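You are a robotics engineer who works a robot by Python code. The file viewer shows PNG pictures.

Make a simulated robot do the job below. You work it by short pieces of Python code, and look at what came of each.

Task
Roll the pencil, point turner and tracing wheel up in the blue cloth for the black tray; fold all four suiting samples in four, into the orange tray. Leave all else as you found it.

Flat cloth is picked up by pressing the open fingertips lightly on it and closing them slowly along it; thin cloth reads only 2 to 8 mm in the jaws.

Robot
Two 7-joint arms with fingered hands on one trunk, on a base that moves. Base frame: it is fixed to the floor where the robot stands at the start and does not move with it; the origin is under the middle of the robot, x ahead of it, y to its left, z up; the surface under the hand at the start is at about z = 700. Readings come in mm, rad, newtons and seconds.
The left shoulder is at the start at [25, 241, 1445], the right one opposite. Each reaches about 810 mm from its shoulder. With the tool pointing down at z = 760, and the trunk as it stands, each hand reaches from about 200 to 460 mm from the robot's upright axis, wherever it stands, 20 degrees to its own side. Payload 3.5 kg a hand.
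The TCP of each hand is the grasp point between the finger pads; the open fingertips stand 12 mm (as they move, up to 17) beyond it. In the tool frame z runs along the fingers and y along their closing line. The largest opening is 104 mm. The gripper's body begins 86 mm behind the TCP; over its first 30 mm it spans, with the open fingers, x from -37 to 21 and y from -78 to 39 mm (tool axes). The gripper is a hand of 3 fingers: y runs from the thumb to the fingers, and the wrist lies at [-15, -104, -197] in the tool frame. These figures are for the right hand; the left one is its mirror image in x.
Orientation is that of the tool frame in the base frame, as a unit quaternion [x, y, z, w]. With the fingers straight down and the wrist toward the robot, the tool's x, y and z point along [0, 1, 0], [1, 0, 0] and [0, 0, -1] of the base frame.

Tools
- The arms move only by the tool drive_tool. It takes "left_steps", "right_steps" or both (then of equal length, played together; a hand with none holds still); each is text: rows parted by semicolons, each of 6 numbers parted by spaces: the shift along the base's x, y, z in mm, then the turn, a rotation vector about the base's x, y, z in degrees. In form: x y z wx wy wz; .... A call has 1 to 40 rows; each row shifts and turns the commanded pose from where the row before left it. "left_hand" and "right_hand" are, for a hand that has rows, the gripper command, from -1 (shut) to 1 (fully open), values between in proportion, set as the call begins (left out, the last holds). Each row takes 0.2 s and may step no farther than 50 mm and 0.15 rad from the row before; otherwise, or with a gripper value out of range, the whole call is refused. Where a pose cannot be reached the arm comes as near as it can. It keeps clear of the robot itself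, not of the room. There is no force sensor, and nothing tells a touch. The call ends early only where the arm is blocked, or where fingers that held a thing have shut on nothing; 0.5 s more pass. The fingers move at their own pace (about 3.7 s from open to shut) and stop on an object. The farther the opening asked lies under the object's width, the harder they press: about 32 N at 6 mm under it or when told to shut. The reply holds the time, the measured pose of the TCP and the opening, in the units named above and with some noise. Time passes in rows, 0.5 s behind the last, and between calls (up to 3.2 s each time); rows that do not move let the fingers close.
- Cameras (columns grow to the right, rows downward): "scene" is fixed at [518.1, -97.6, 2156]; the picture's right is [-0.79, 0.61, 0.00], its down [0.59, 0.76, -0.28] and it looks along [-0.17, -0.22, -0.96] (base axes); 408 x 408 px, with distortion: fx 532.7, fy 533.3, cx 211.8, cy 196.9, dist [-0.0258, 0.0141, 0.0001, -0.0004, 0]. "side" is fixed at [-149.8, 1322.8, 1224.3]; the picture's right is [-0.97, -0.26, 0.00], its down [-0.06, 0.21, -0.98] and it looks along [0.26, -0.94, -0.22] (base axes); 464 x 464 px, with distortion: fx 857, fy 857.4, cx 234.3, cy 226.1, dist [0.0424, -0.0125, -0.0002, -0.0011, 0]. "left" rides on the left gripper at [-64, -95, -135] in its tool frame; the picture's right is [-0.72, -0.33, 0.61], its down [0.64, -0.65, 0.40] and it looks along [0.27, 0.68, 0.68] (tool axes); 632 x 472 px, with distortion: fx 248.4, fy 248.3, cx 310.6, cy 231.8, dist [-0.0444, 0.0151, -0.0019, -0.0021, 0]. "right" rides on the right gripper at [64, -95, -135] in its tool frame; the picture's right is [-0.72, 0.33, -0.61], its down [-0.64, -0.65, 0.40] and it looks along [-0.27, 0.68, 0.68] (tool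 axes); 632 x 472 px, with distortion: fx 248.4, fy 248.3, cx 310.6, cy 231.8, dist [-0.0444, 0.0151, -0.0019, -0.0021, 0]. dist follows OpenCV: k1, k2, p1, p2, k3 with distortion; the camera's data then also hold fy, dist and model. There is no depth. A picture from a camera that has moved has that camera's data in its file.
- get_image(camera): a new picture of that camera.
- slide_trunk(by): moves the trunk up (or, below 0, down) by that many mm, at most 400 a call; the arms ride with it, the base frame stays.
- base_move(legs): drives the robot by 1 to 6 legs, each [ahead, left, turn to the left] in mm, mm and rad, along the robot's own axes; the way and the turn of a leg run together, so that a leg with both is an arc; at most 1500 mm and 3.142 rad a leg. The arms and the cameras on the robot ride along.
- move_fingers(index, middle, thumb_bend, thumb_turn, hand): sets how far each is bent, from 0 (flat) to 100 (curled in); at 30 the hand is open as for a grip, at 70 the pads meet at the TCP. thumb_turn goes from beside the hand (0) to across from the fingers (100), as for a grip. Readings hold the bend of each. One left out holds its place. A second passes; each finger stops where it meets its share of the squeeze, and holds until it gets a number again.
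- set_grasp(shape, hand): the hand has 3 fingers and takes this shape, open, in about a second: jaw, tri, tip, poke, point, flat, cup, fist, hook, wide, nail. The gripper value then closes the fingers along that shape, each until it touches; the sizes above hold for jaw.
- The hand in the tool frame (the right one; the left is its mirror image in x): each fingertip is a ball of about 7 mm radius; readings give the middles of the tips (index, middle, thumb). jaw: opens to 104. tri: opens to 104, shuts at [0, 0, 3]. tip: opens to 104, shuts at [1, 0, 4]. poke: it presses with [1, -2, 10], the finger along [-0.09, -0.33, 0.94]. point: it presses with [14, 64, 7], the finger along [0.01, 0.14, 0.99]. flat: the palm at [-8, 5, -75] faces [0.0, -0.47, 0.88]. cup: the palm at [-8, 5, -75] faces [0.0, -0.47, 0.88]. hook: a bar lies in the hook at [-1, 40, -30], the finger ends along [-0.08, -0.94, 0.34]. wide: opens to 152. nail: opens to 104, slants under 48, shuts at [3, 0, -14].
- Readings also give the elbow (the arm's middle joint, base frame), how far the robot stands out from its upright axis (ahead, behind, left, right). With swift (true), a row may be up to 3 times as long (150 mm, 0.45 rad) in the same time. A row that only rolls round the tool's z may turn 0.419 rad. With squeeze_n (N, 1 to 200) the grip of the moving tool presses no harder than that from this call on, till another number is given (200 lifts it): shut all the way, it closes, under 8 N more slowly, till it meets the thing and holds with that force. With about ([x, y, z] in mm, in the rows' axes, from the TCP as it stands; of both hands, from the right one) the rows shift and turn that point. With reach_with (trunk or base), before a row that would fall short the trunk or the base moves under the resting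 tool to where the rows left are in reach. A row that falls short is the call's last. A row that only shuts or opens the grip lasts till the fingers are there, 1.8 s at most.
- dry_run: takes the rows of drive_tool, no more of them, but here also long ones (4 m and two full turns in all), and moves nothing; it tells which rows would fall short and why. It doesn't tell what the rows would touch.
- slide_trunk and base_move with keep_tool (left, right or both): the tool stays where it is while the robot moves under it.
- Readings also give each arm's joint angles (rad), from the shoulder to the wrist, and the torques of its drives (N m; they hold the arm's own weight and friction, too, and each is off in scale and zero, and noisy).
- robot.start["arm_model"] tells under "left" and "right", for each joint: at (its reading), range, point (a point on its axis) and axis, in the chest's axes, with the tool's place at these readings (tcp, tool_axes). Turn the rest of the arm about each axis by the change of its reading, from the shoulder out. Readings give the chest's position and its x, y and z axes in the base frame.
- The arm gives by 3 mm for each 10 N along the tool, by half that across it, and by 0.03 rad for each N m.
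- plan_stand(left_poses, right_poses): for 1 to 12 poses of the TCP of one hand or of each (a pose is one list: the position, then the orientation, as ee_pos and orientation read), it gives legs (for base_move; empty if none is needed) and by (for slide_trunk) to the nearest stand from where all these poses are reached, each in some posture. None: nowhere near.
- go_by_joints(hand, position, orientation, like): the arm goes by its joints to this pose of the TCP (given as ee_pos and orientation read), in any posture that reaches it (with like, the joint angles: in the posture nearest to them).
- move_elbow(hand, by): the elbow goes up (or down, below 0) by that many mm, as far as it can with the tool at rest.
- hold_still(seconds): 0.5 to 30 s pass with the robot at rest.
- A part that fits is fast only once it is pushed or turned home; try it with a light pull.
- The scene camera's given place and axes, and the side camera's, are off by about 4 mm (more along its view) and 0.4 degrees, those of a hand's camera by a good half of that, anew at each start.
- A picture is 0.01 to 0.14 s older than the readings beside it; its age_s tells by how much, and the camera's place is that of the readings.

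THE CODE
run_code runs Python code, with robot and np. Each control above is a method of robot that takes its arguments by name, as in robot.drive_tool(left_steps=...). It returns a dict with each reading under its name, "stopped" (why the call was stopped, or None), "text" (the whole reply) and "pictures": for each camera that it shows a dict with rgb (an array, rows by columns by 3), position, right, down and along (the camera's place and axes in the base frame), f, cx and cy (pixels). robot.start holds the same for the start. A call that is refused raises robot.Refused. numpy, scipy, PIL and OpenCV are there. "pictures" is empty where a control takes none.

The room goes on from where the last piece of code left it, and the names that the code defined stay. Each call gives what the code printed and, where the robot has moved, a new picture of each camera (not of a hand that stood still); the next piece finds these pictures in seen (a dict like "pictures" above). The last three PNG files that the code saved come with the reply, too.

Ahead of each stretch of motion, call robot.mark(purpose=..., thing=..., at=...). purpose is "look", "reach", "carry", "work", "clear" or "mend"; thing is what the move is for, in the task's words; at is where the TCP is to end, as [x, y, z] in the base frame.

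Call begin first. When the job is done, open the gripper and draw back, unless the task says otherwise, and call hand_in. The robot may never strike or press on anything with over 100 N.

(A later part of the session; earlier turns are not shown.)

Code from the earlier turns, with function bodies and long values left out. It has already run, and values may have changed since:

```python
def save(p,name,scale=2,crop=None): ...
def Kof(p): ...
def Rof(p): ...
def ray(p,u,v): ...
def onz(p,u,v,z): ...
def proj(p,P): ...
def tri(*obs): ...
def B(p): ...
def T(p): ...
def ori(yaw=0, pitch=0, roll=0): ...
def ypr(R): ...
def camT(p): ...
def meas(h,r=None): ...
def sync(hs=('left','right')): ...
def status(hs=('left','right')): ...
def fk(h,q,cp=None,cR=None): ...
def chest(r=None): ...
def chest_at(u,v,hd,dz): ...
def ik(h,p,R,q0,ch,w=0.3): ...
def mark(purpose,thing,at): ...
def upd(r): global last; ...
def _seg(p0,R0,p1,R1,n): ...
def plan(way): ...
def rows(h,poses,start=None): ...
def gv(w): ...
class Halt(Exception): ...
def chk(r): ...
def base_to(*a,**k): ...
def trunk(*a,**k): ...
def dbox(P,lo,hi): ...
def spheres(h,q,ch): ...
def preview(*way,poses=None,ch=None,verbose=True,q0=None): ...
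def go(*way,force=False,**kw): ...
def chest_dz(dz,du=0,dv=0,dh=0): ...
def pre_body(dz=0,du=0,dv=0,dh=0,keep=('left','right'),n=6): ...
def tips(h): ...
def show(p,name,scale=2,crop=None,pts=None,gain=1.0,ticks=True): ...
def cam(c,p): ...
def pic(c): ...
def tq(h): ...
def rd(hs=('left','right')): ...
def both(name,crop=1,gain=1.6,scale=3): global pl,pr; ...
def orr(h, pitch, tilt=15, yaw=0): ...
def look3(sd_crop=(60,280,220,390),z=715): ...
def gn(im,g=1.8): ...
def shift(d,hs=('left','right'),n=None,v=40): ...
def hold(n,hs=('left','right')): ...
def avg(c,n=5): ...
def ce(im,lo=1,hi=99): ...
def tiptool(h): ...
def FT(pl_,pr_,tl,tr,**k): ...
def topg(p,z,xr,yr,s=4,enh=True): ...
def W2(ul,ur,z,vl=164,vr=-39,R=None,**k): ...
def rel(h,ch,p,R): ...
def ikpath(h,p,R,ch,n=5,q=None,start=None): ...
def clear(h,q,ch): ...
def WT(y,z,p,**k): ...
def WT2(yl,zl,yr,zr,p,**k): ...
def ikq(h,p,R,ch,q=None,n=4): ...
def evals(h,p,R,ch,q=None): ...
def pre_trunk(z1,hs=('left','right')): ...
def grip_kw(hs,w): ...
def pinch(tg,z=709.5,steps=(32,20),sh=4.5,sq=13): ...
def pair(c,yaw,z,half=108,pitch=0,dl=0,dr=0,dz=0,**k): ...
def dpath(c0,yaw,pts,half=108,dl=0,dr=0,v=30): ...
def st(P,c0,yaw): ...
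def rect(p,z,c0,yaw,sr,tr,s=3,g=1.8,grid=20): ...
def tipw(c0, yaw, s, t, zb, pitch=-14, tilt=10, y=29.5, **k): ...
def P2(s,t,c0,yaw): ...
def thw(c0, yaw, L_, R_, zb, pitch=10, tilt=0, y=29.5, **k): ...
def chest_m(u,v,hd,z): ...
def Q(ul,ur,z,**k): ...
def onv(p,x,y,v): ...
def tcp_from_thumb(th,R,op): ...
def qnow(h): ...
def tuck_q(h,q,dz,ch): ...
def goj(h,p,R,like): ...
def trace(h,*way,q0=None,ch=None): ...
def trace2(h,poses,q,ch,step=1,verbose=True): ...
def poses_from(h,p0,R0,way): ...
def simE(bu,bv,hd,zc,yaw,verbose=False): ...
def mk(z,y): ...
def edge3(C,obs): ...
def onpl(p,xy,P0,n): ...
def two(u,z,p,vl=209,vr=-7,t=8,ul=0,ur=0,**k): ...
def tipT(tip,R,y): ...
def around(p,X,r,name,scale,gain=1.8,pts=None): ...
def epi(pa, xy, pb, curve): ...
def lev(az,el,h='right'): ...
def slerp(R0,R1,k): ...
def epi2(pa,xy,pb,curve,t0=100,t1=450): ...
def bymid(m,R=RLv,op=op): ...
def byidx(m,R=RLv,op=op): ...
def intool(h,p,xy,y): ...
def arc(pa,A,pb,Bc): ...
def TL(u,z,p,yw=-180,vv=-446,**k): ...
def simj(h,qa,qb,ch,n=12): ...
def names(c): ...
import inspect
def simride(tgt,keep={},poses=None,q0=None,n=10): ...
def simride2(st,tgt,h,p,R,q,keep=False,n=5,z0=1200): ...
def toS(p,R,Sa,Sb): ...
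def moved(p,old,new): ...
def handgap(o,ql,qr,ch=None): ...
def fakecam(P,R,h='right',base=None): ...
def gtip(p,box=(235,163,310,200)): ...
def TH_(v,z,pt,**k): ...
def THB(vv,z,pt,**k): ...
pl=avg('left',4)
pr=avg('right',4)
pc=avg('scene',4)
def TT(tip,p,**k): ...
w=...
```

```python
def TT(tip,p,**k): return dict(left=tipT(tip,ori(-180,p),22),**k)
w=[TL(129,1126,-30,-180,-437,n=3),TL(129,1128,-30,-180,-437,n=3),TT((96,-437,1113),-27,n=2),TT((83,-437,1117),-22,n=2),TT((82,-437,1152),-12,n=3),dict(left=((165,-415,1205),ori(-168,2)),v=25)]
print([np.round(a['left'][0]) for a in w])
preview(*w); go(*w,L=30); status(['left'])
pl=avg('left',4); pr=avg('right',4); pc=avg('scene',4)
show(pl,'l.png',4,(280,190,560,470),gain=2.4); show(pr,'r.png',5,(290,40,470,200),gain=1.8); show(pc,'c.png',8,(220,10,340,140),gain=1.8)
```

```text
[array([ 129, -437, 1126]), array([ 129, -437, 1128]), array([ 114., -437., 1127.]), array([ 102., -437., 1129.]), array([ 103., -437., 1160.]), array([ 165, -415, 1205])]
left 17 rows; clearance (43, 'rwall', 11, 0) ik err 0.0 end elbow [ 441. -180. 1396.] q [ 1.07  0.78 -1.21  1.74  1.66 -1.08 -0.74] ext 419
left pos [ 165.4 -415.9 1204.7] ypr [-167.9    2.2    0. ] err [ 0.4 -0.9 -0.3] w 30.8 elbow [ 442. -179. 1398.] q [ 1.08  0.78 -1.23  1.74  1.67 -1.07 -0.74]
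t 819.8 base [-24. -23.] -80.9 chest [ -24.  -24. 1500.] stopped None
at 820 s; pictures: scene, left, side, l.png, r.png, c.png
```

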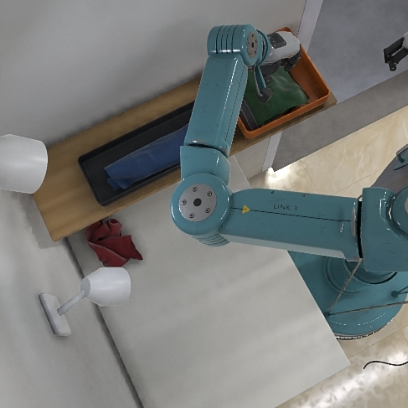

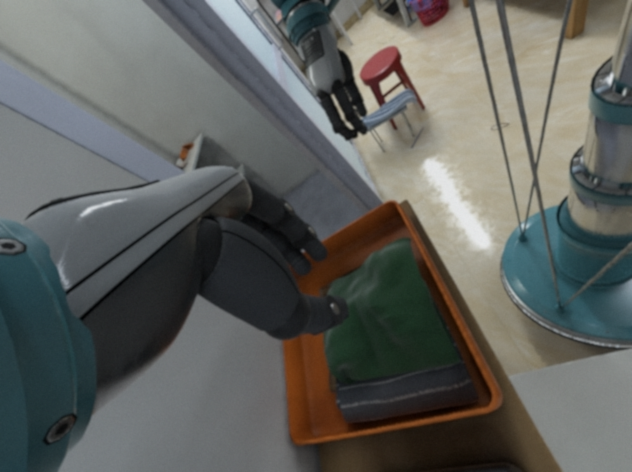

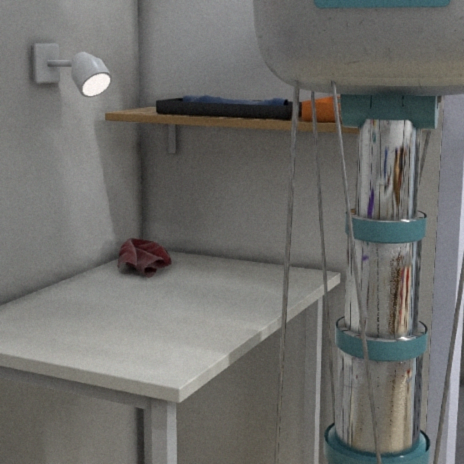

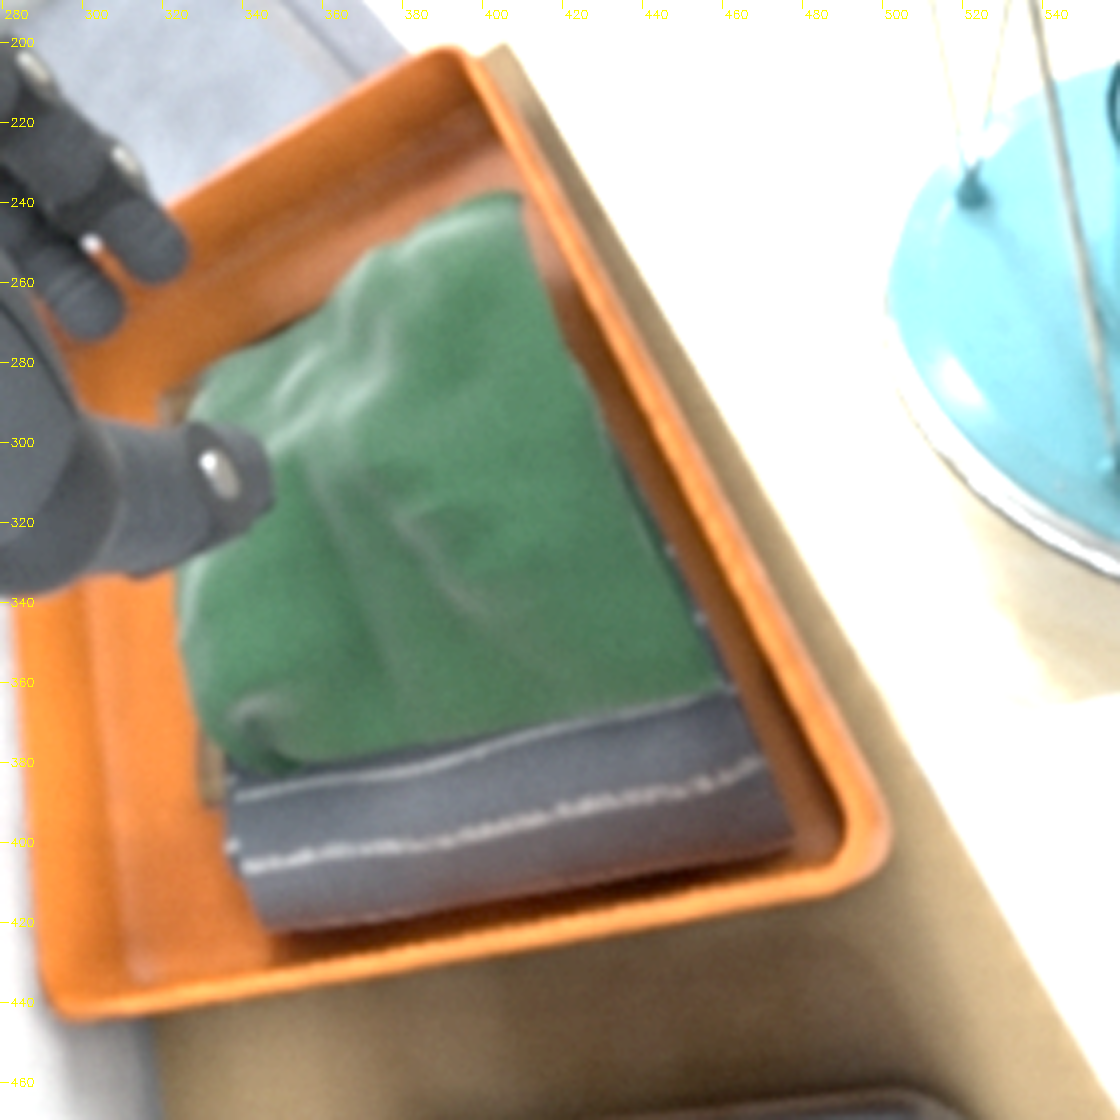

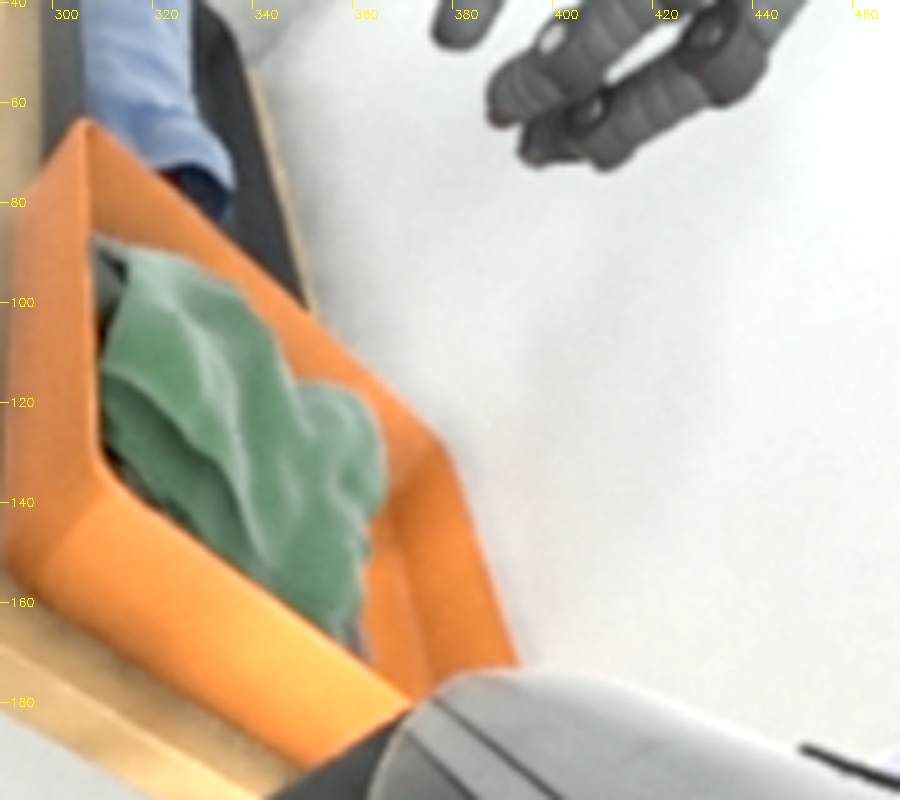

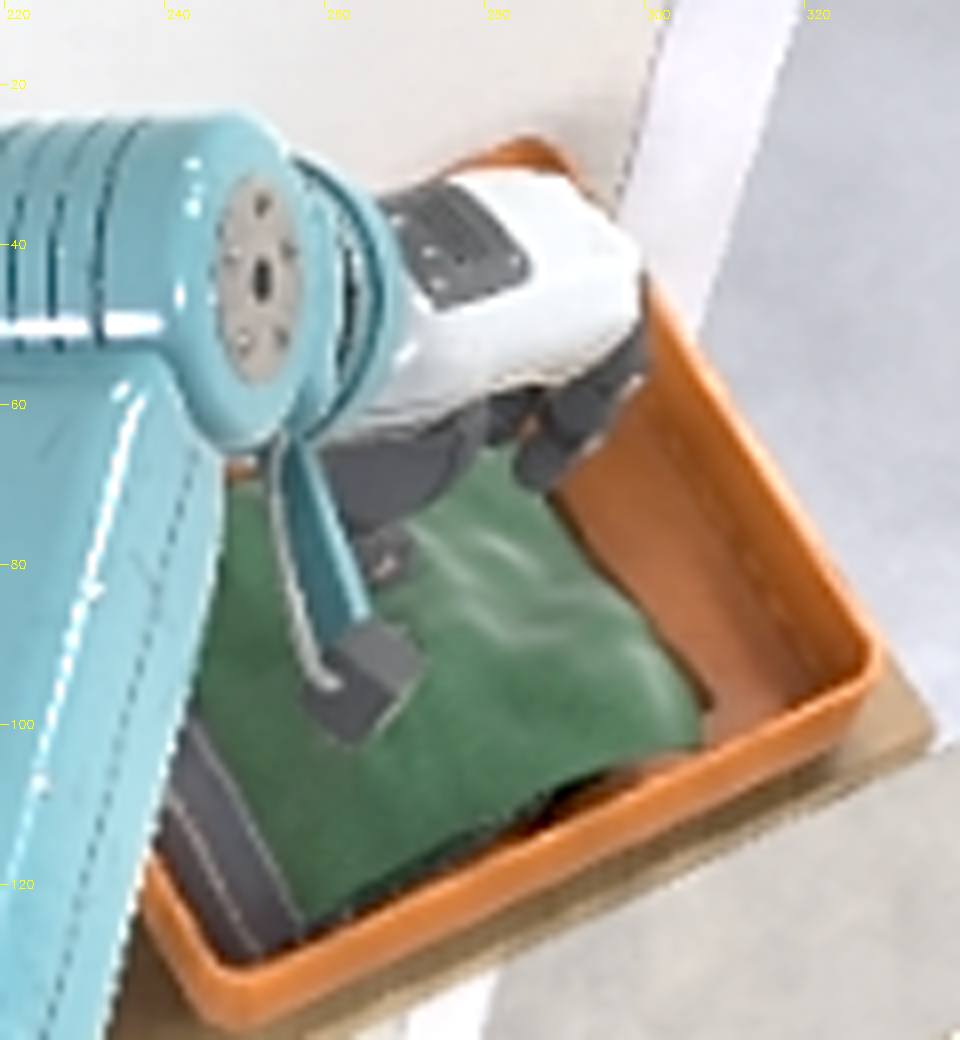

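```python
ps=avg('side',8); pc=avg('scene',8); pr=avg('right',6)
show(ps,'s.png',16,(108,228,180,285),gain=2.2); show(pc,'c.png',14,(75,208,155,278),gain=2.2); show(pr,'r.png',14,(205,85,275,145),gain=1.8)
qb,e,pts=ik('left',np.array([462,-228,1100.]),ori(-52,10),[-0.82,1.15,0.01,2.18,-0.17,-0.94,1.63],chest()); print(qb.round(2),e)
simj('left',qnow('left'),qb,chest())
```

```text
[-0.95  1.15  0.17  2.25 -0.13 -0.96  1.61] 0.00017624405885039528
0.0 [ 165. -416. 1205.] wrist [ 278. -407. 1398.] elbow [ 442. -180. 1398.] (88, 'rwall', 11)
0.08 [ 179. -402. 1174.] wrist [ 289. -387. 1369.] elbow [ 446. -155. 1371.] (108, 'rwall', 11)
0.17 [ 197. -387. 1145.] wrist [ 301. -364. 1342.] elbow [ 449. -127. 1349.] (102, 'otray', 14)
0.25 [ 218. -371. 1119.] wrist [ 313. -339. 1319.] elbow [ 452.  -96. 1333.] (74, 'otray', 14)
0.33 [ 244. -353. 1095.] wrist [ 326. -311. 1299.] elbow [ 455.  -64. 1323.] (50, 'otray', 14)
0.42 [ 272. -333. 1076.] wrist [ 339. -283. 1283.] elbow [ 457.  -32. 1318.] (32, 'otray', 14)
0.5 [ 303. -313. 1061.] wrist [ 350. -254. 1272.] elbow [ 4.60e+02 -1.00e+00  1.32e+03] (30, 'btray', 14)
0.58 [ 336. -292. 1052.] wrist [ 361. -225. 1264.] elbow [ 462.   28. 1326.] (36, 'btray', 14)
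0.67 [ 369. -272. 1050.] wrist [ 370. -198. 1261.] elbow [ 465.   55. 1337.] (53, 'btray', 14)
0.75 [ 399. -254. 1054.] wrist [ 378. -172. 1261.] elbow [ 467.   77. 1352.] (76, 'btray', 14)
0.83 [ 427. -241. 1065.] wrist [ 384. -149. 1264.] elbow [ 471.   96. 1370.] (99, 'btray', 14)
0.92 [ 448. -232. 1080.] wrist [ 388. -128. 1269.] elbow [ 474.  110. 1389.] (107, 'lamp', 14)
1.0 [ 462. -228. 1100.] wrist [ 389. -111. 1276.] elbow [ 478.  119. 1410.] (97, 'lamp', 14)
at 820 s; pictures: s.png, c.png, r.png
```

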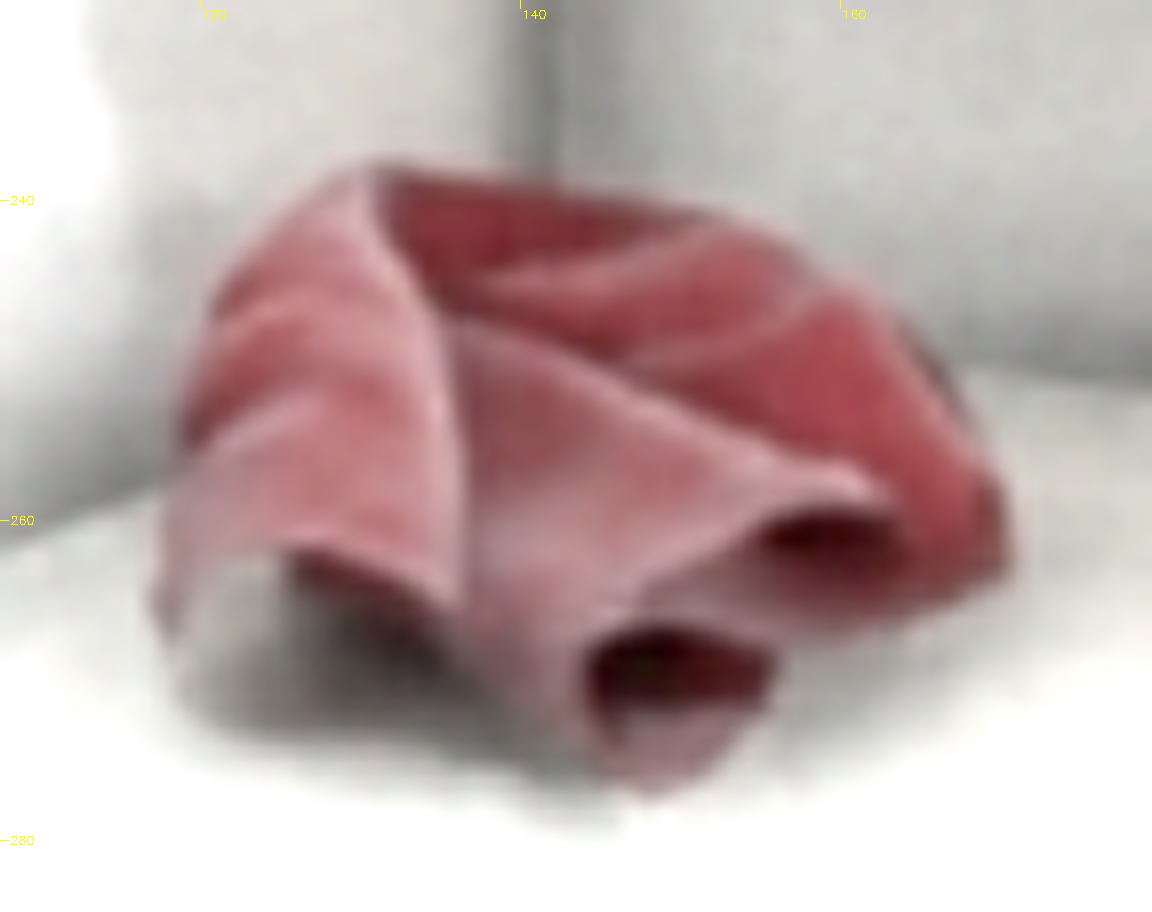

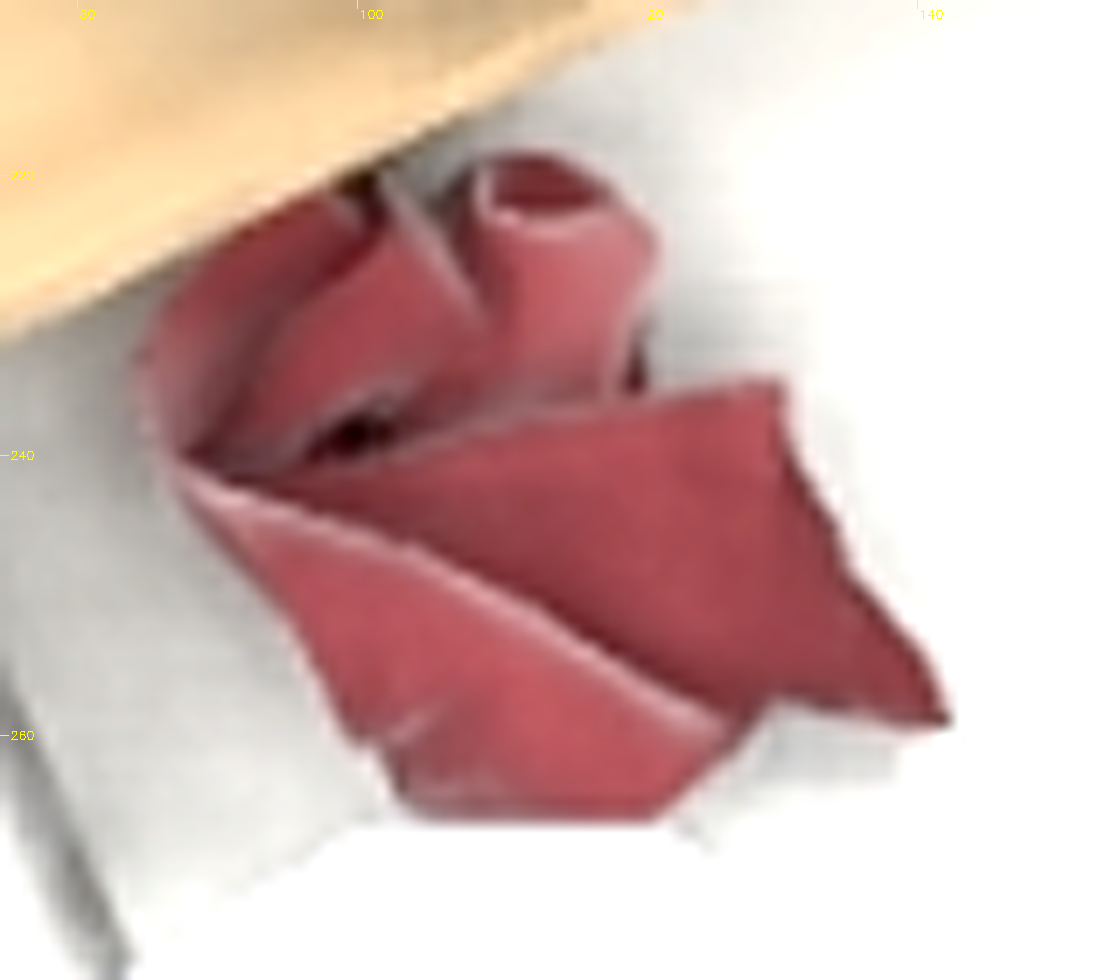

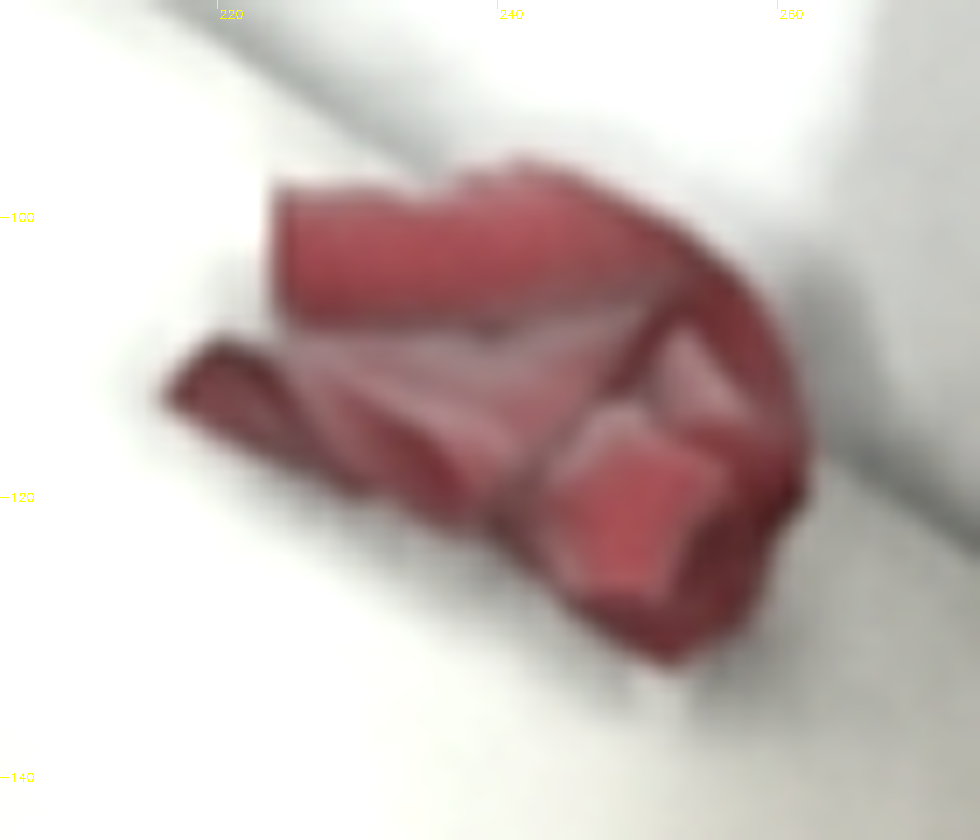

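```python
print(tri((ps,117.5,267),(pc,104,265)),tri((ps,136,265.5),(pc,126,259.5)),tri((ps,148,277),(pc,142,259)),tri((ps,126,261.5),(pc,118,266)))
w=[dict(left=((290,-300,1205),ori(-135,8))),dict(left=((420,-215,1170),ori(-95,20))),dict(left=((520,-190,1110),ori(-72,36)))]
q=trace('left',*w)
P,R_=w[-1]['left']; b0=(-24,-23,-80.9)
for z in (1400,1300,1200):
    c=chest_m(*b0,z); q,e,pts=ik('left',np.array(P)+[0,0,z-1500],R_,q,c); print(z,e.round(1),clear('left',q,c),pts[3].round(),q.round(2))
for PP,RR_ in [((600,-250,770),ori(-72,42)),((665,-325,728),ori(-72,45)),((665,-325,728),ori(-85,45))]:
    q,e,pts=ik('left',np.array(PP,float),RR_,q,c); print(PP,e.round(1),clear('left',q,c),pts[3].round(),q.round(2),round(np.linalg.norm(pts[5]-pts[1])))
```

```text
(array([ 687.2, -337. ,  707. ]), [2.6, 2.6]) (array([ 626.3, -320. ,  721.8]), [2.4, 2.4]) (array([ 587.2, -305.6,  703.2]), [1.7, 1.7]) (array([ 650.6, -313.2,  729.7]), [0.4, 0.4])
[ 190. -392. 1205.] [ 466. -141. 1396.] (126, 'rwall', 12) [ 0.98  0.92 -1.15  1.88  1.61 -1.01 -0.64]
[ 215. -369. 1205.] [ 486.  -99. 1399.] (147, 'lamp', 5) [ 0.86  1.06 -1.06  2.01  1.56 -0.94 -0.55]
[ 240. -346. 1205.] [ 502.  -57. 1412.] (164, 'lamp', 5) [ 0.72  1.2  -0.96  2.11  1.53 -0.84 -0.48]
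[ 265. -323. 1205.] [ 513.  -18. 1440.] (167, 'otray', 14) [ 0.59  1.36 -0.91  2.2   1.53 -0.69 -0.42]
[ 290. -300. 1205.] [ 518.   14. 1480.] (169, 'wall', 5) [ 0.48  1.54 -0.91  2.26  1.54 -0.5  -0.38]
[ 312. -286. 1199.] [ 517.   32. 1512.] (170, 'wall', 5) [ 0.42  1.67 -0.98  2.3   1.46 -0.28 -0.28]
[ 333. -272. 1193.] [ 513.   50. 1528.] (172, 'lamp', 11) [ 0.57  1.75 -1.25  2.31  1.16 -0.13  0.02]
[ 355. -258. 1188.] [ 505.   86. 1518.] (157, 'lamp', 12) [ 1.07  1.82 -1.78  2.32  0.86 -0.1   0.28]
[ 377. -243. 1182.] [ 491.  123. 1502.] (142, 'lamp', 12) [ 1.38  1.92 -2.1   2.31  0.73 -0.09  0.36]
[ 398. -229. 1176.] [ 472.  156. 1486.] (129, 'lamp', 12) [ 1.54  2.04 -2.27  2.29  0.69 -0.08  0.37]
[ 420. -215. 1170.] [ 451.  184. 1471.] (120, 'lamp', 12) [ 1.64  2.16 -2.36  2.27  0.67 -0.06  0.36]
[ 445. -209. 1155.] [ 429.  203. 1441.] (103, 'lamp', 13) [ 1.78  2.26 -2.49  2.19  0.61 -0.    0.34]
[ 470. -202. 1140.] [ 398.  217. 1404.] (84, 'lamp', 13) [ 1.93  2.4  -2.57  2.09 -0.3   0.05  1.17]
[ 495. -196. 1125.] [ 359.  222. 1360.] (67, 'lamp', 14) [ 2.09  2.57 -2.57  1.99 -0.74  0.15  1.53]
[ 520. -190. 1110.] [ 360.  218. 1354.] (39, 'lamp', 14) [ 2.12  2.57 -2.57  1.89 -0.31  0.18  1.13]
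1400 14.6 (40, 'lamp', 14) [ 361.  213. 1262.] [ 2.09  2.57 -2.57  1.9  -0.09  0.19  0.92]
1300 13.6 (94, 'lamp', 14) [ 362.  207. 1172.] [ 2.08  2.57 -2.57  1.9   0.1   0.22  0.74]
1200 13.0 (152, 'table', 15) [ 364.  194. 1088.] [ 2.07  2.57 -2.57  1.91  0.29  0.29  0.56]
(600, -250, 770) 16.9 (97, 'table', 15) [377. 112. 994.] [ 2.58  2.57 -2.57  1.4  -0.43  0.53  1.14] 480
(665, -325, 728) 36.6 (67, 'table', 15) [391.  27. 957.] [ 2.97  2.57 -2.57  1.05 -0.71  0.63  1.21] 530
(665, -325, 728) 49.2 (66, 'table', 15) [396.  27. 961.] [ 2.97  2.54 -2.57  1.02 -0.75  0.76  1.19] 534
at 820 s; pictures: none, as the robot has not moved
```

```python
c=chest_m(*b0,1200)
qg,e,pts=ik('left',np.array([660,-325,728.]),ori(-72,42),[-0.3,0.8,0.3,0.6,2.2,-1.0,-1.9],c); print('grasp',e.round(1),qg.round(2),pts[3].round(),clear('left',qg,c))
qv,e,pts=ik('left',np.array([560,-215,850.]),ori(-72,30),qg,c); print('view',e.round(1),qv.round(2),pts[3].round(),clear('left',qv,c))
for tgt,Rt in [((500,-200,1170),ori(-75,22)),((480,-200,1190),ori(-80,15))]:
    qb,e,pts=ik('left',np.array(tgt,float),Rt,qv,chest()); print(tgt,e.round(1),qb.round(2))
    simj('left',qnow('left'),qb,chest(),n=10)
```

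```text
grasp 0.0 [ 0.01  0.55  0.59  0.82  2.37 -0.75 -2.03] [393. -17. 948.] (40, 'table', 15)
view 0.0 [-0.92  0.52  0.78  1.96  1.92 -0.27 -1.05] [ 356.  182. 1056.] (129, 'lamp', 11)
(500, -200, 1170) 0.0 [-0.85  0.4   0.82  2.19  1.14 -0.66 -0.37]
0.0 [ 165. -416. 1205.] wrist [ 278. -407. 1398.] elbow [ 442. -180. 1398.] (88, 'rwall', 11)
0.1 [ 133. -415. 1210.] wrist [ 272. -394. 1384.] elbow [ 432. -165. 1360.] (101, 'rwall', 11)
0.2 [ 117. -417. 1217.] wrist [ 277. -378. 1369.] elbow [ 422. -143. 1325.] (107, 'rwall', 14)
0.3 [ 120. -420. 1223.] wrist [ 291. -358. 1353.] elbow [ 411. -112. 1294.] (108, 'rwall', 14)
0.4 [ 141. -422. 1223.] wrist [ 313. -333. 1335.] elbow [ 399.  -75. 1269.] (111, 'rwall', 14)
0.5 [ 179. -419. 1215.] wrist [ 340. -301. 1316.] elbow [ 387.  -33. 1252.] (120, 'rwall', 14)
0.6 [ 232. -406. 1201.] wrist [ 371. -260. 1299.] elbow [ 375.   14. 1243.] (140, 'rwall', 14)
0.7 [ 296. -378. 1183.] wrist [ 401. -210. 1286.] elbow [ 362.   64. 1244.] (140, 'btray', 14)
0.8 [ 365. -333. 1167.] wrist [ 429. -153. 1282.] elbow [ 349.  114. 1255.] (117, 'lamp', 11)
0.9 [ 435. -272. 1160.] wrist [ 453.  -91. 1291.] elbow [ 335.  162. 1277.] (97, 'lamp', 12)
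1.0 [ 500. -200. 1170.] wrist [ 470.  -31. 1314.] elbow [ 322.  206. 1310.] (73, 'lamp', 14)
(480, -200, 1190) 0.0 [-0.91  0.52  0.87  2.28  1.12 -0.81 -0.23]
0.0 [ 165. -416. 1205.] wrist [ 278. -407. 1398.] elbow [ 442. -180. 1398.] (88, 'rwall', 11)
0.1 [ 138. -410. 1209.] wrist [ 275. -391. 1384.] elbow [ 435. -162. 1361.] (104, 'rwall', 11)
0.2 [ 127. -408. 1214.] wrist [ 283. -373. 1370.] elbow [ 427. -137. 1327.] (113, 'rwall', 14)
0.3 [ 133. -406. 1217.] wrist [ 300. -352. 1356.] elbow [ 419. -105. 1298.] (117, 'rwall', 14)
0.4 [ 155. -404. 1216.] wrist [ 323. -324. 1341.] elbow [ 410.  -67. 1276.] (124, 'rwall', 14)
0.5 [ 192. -396. 1209.] wrist [ 351. -290. 1326.] elbow [ 401.  -23. 1261.] (136, 'rwall', 14)
0.6 [ 241. -380. 1197.] wrist [ 380. -249. 1315.] elbow [ 392.   24. 1255.] (148, 'otray', 14)
0.7 [ 299. -351. 1184.] wrist [ 409. -202. 1309.] elbow [ 382.   73. 1259.] (147, 'lamp', 11)
0.8 [ 361. -310. 1175.] wrist [ 434. -149. 1313.] elbow [ 373.  121. 1273.] (127, 'lamp', 11)
0.9 [ 422. -258. 1176.] wrist [ 455.  -97. 1327.] elbow [ 363.  166. 1298.] (113, 'lamp', 12)
1.0 [ 480. -200. 1190.] wrist [ 469.  -48. 1353.] elbow [ 354.  207. 1333.] (98, 'lamp', 14)
at 820 s; pictures: none, as the robot has not moved
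```

```python
mark('reach','red suiting sample',(660,-325,728))
tgt=np.array([495,-200,1165.]);Rt=ori(-75,22)
qb,e,pts=ik('left',tgt,Rt,[-0.85,0.4,0.82,2.19,1.14,-0.66,-0.37],chest())
goj('left',tgt,Rt,qb); status(); pre_trunk(1200)
pl=avg('left',4); pc=avg('scene',6); pr=avg('right',4)
show(pc,'c.png',8,(200,10,340,140),gain=1.8); show(pl,'l.png',2,gain=2)
```

```text
left pos [ 495.3 -199.7 1164.6] ypr [-75.1  21.9   0.1] err [0. 0. 0.] w 30.8 elbow [ 320.  208. 1310.] q [-0.86  0.4   0.8   2.2   1.12 -0.64 -0.36]
right pos [-135.2 -348.3 1096.7] ypr [-22.7   4.8   0.1] err [ 0.1 -0.6 -0.1] w 31.3 elbow [-494. -186. 1342.] q [ 0.29  1.05 -0.94  2.19  0.84 -0.7  -0.03]
t 823.7 base [-24. -23.] -80.9 chest [ -24.  -24. 1500.] stopped None
left (1450, (65, 'lamp', 13), [314.0, 204.0, 1259.0]) (1200, (131, 'lamp', 11), [299.0, 193.0, 1034.0])
right (1350, (133, 'shelf', 14), [-498.0, -193.0, 1194.0]) (1200, (171, 'rwall', 14), [-503.0, -207.0, 1048.0])
at 824 s; pictures: scene, left, side, c.png, l.png
```

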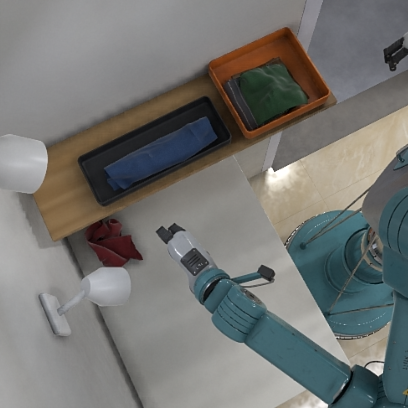

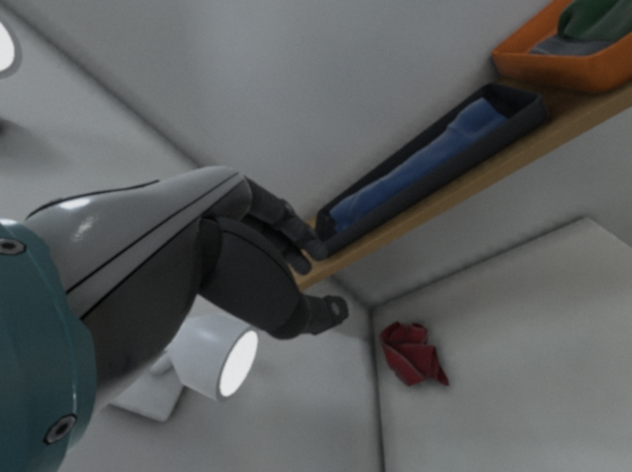

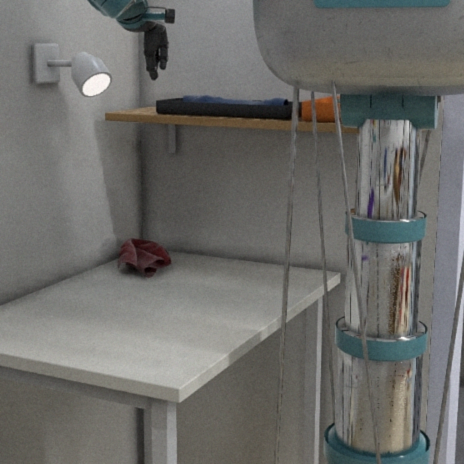

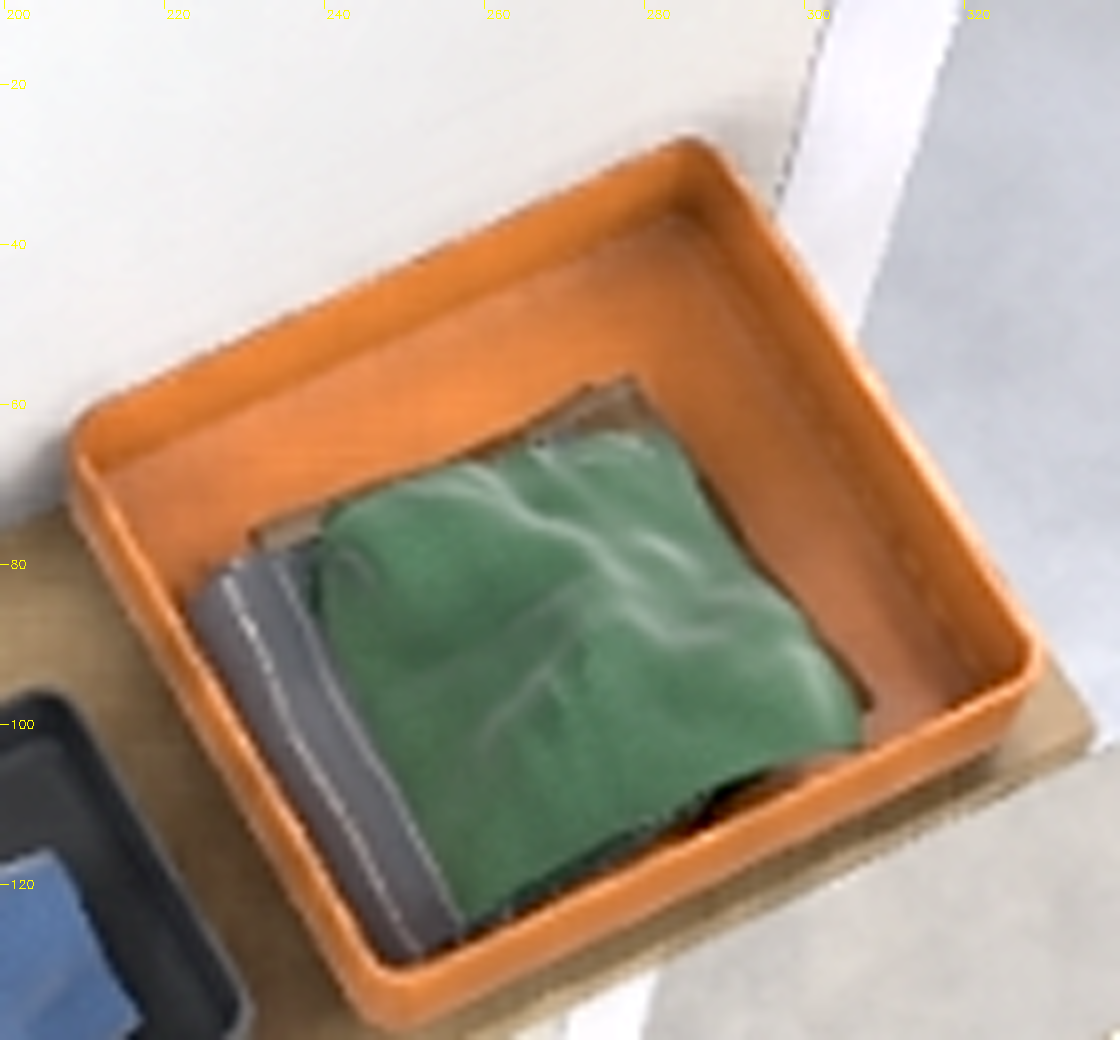

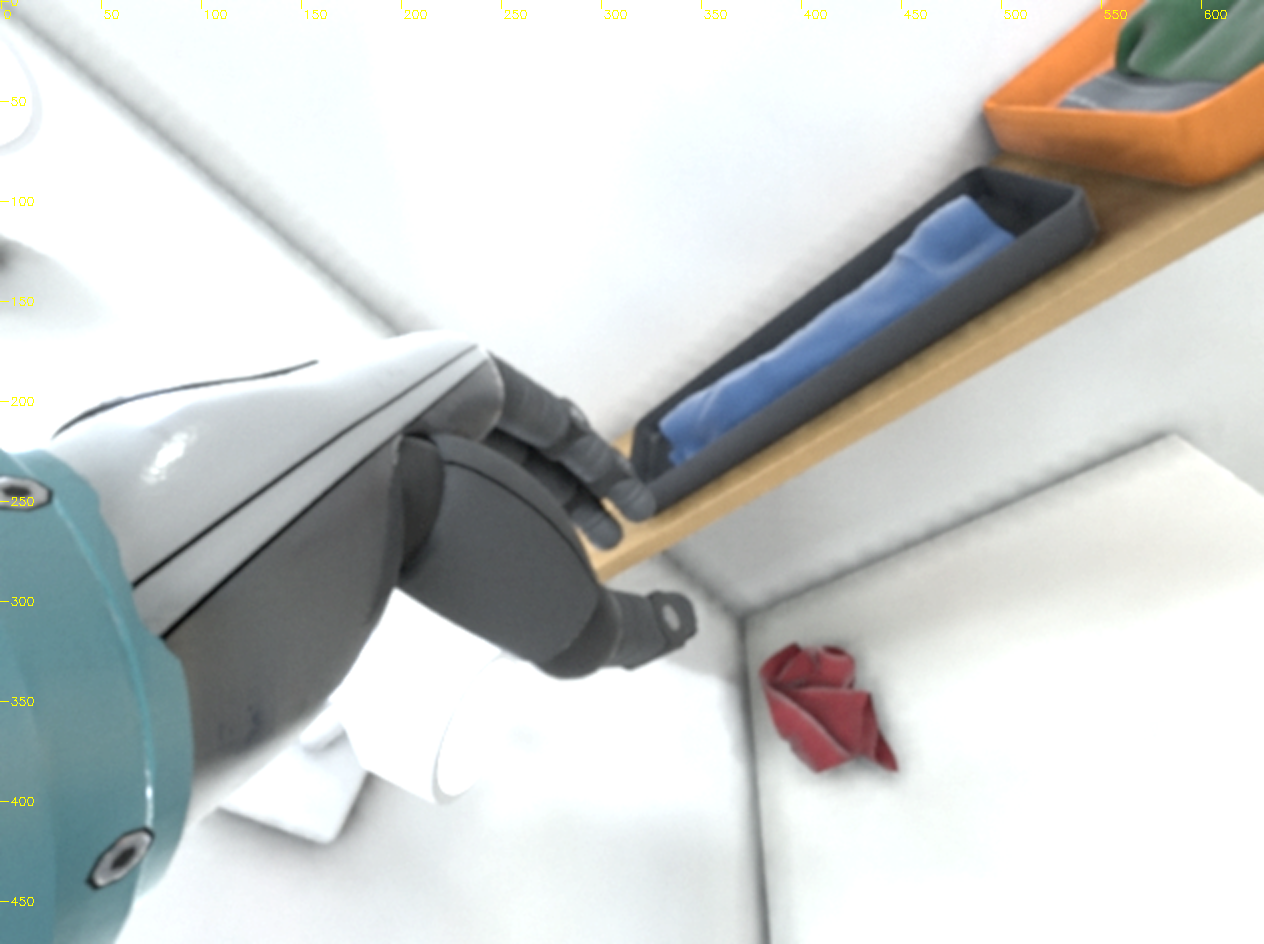

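```python
plA=pl; pcA=pc
trunk(-300); status()
plB=avg('left',4)
w=[dict(left=((590,-232,785),ori(-72,36)),v=30)]
preview(*w); go(*w,L=34); status(['left'])
pl=avg('left',6)
show(plB,'lb.png',6,(300,170,480,350),gain=2.4); show(pl,'l.png',5,(250,160,490,380),gain=2.4)
```

```text
left pos [ 495.3 -200.1  865.6] ypr [-75.1  22.    0. ] err [0. 0. 0.] w 30.8 elbow [ 343.  207. 1089.] q [-1.08  0.48  0.81  2.23  1.28 -0.34 -0.39]
right pos [-135.5 -348.4  797.6] ypr [-22.7   4.8   0.1] err [0. 0. 0.] w 31.3 elbow [-501. -201. 1044.] q [ 0.22  1.1  -0.84  2.33  0.69 -0.71  0.04]
t 827.8 base [-24. -23.] -80.9 chest [ -16.  -69. 1200.] stopped None
left 5 rows; clearance (113, 'table', 15, 4) ik err 0.0 end elbow [336. 127. 978.] q [-0.57  0.42  0.72  1.59  2.2  -0.49 -1.59] ext 447
left pos [ 590.1 -232.1  784.9] ypr [-71.8  36.3  -0.1] err [ 0.1 -0.1 -0.1] w 34.0 elbow [315. 109. 956.] q [-0.46  0.32  0.82  1.58  1.97 -0.62 -1.48]
t 829.3 base [-24. -23.] -80.9 chest [ -17.  -69. 1201.] stopped None
at 829 s; pictures: scene, right, left, side, lb.png, l.png
```

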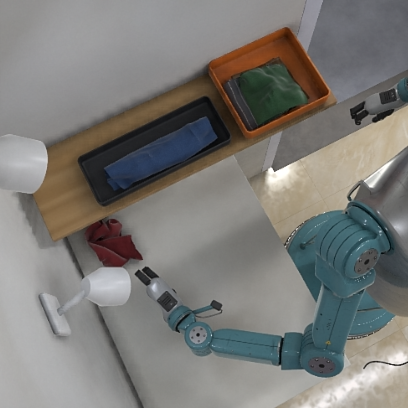

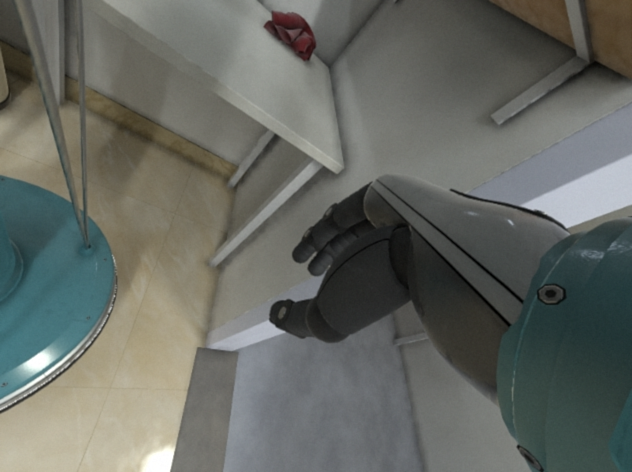

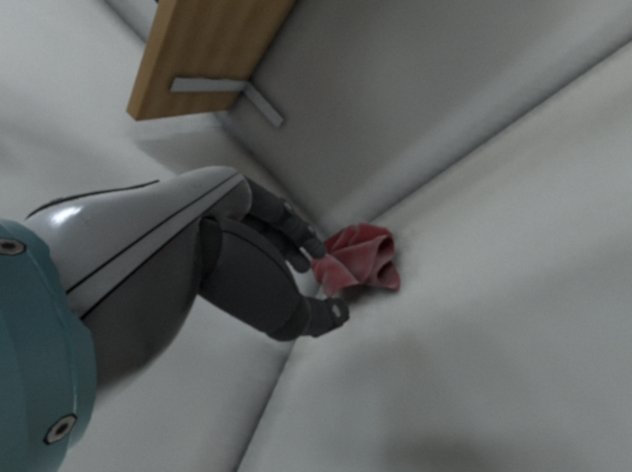

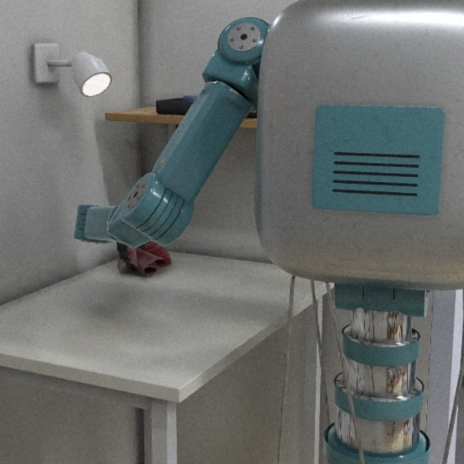

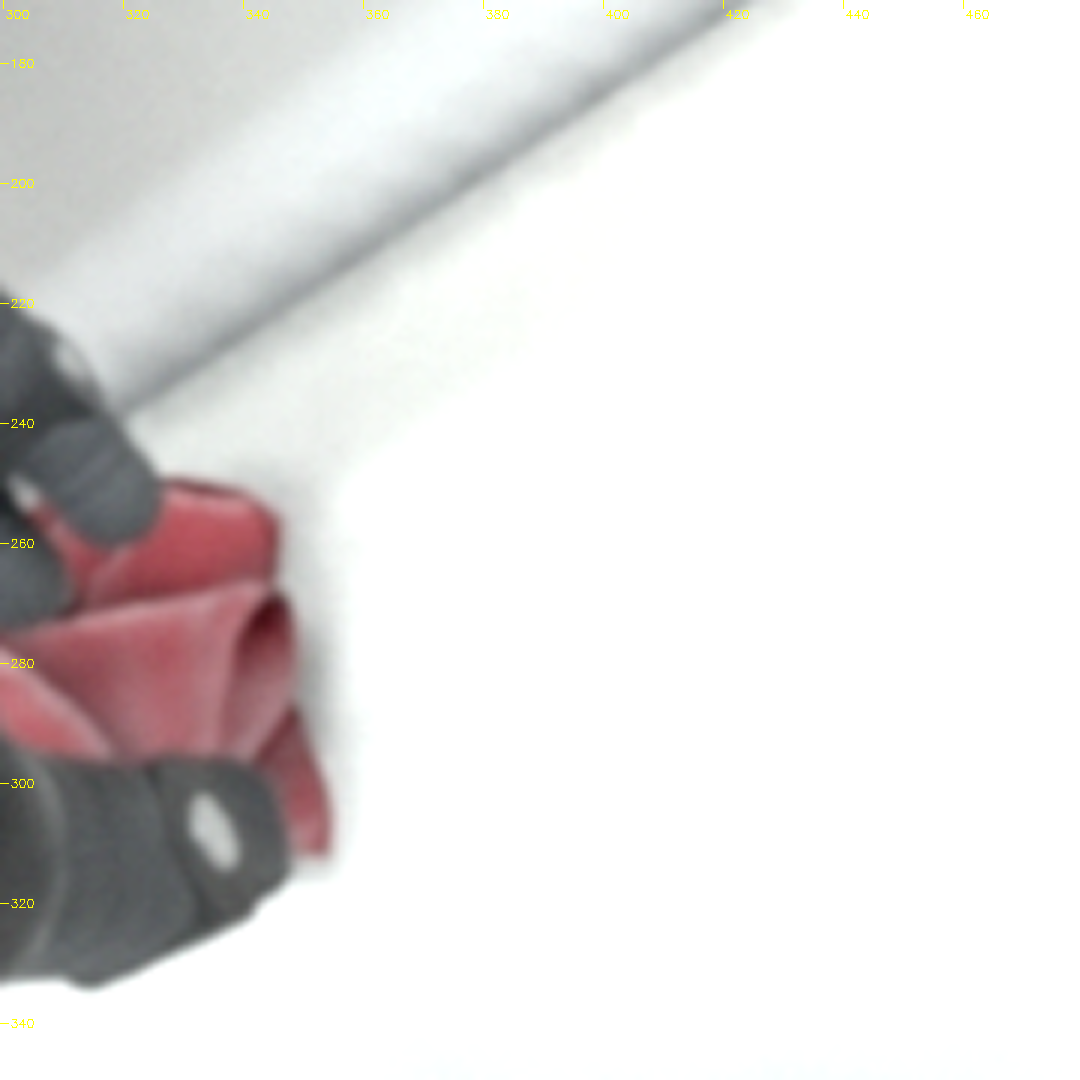

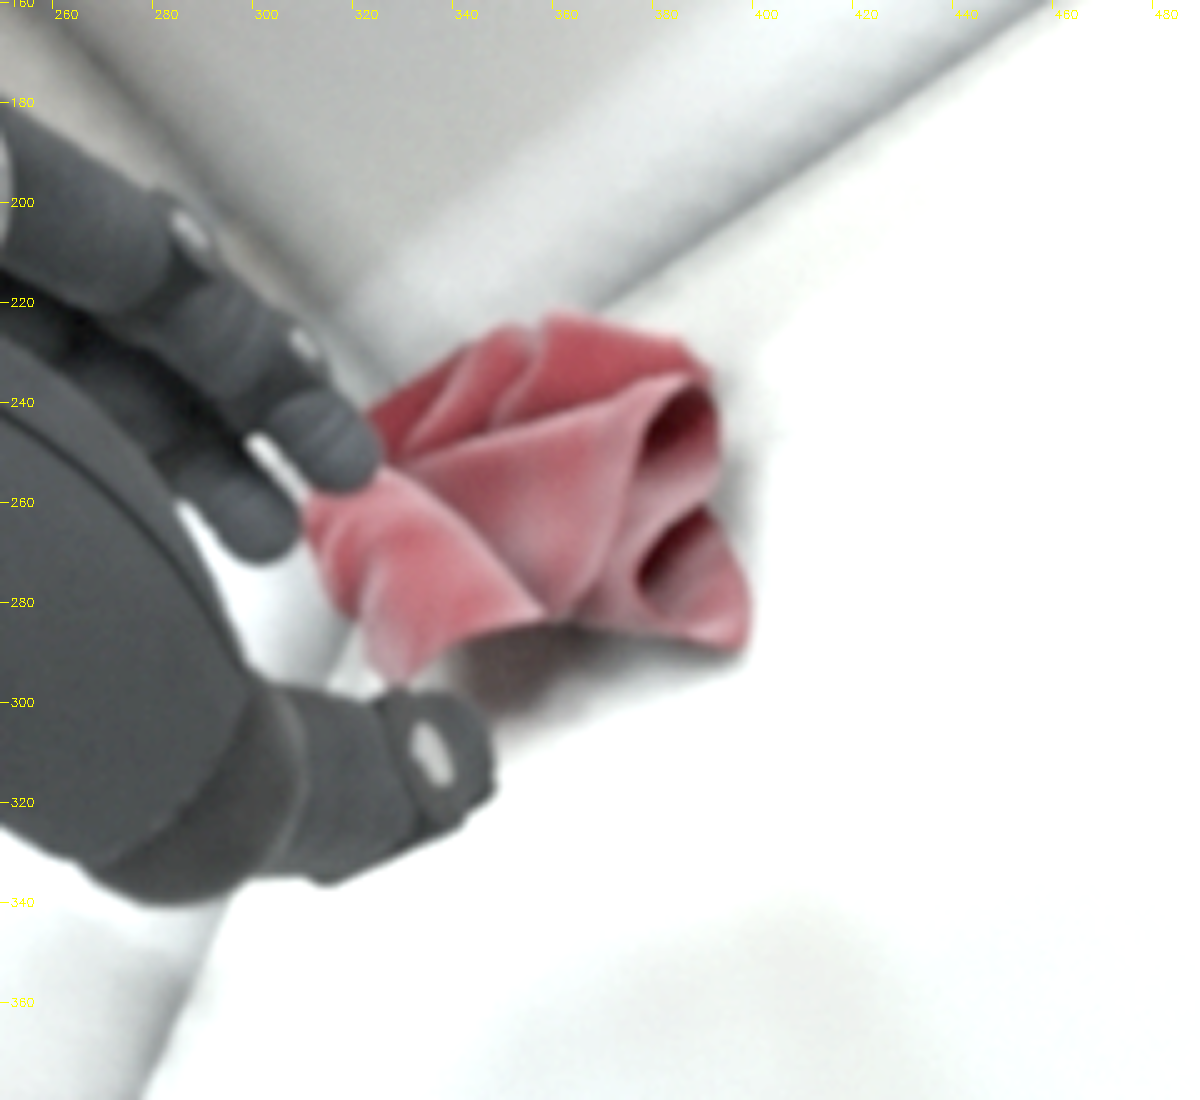

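```python
ps=avg('side',8); pc=avg('scene',8); pl=avg('left',8)
show(pl,'l.png',11,(300,220,410,310),gain=2.6); show(plA,'la.png',14,(372,312,456,395),gain=2.4)
print('corner',tri((pl,330,296.5),(ps,118.5,268)), 'ridge end',tri((pl,358,282),(ps,136,265.5),(pc,126,259.5)))
edge=[(330,296.5),(335,292),(340,287),(349,284.5),(358,282)]
for xy in [(120,265),(123,262),(126,261.3),(131,263)]: print(xy,epi2(ps,xy,pl,edge,1650,2050))
print('A',tri((pl,330,296.5),(plA,409,386)),tri((pl,358,282),(plA,424,378)),tri((pl,398,289),(plA,449,385)))
```

```text
corner (array([ 701.2, -354.4,  700.2]), [2.4, 2.4]) ridge end (array([ 626.7, -319.7,  721.2]), [1.3, 1.9, 3.0])
(120, 265) (array([ 682.8, -336.3,  712.2]), 0.1, array([331.9, 294.8]))
(123, 262) (array([ 651.5, -301.6,  731.2]), 0.0, array([332.6, 294.2]))
(126, 261.3) (array([ 640.8, -297.5,  735. ]), 0.0, array([336.3, 290.7]))
(131, 263) (array([ 635.5, -309.5,  728.8]), 0.1, array([346.2, 285.3]))
A (array([ 656.5, -302. ,  730.1]), [0.3, 0.3]) (array([ 624.1, -313.6,  723.3]), [0.1, 0.1]) (array([ 585.9, -299.5,  704.1]), [0.2, 0.2])
at 829 s; pictures: l.png, la.png
```

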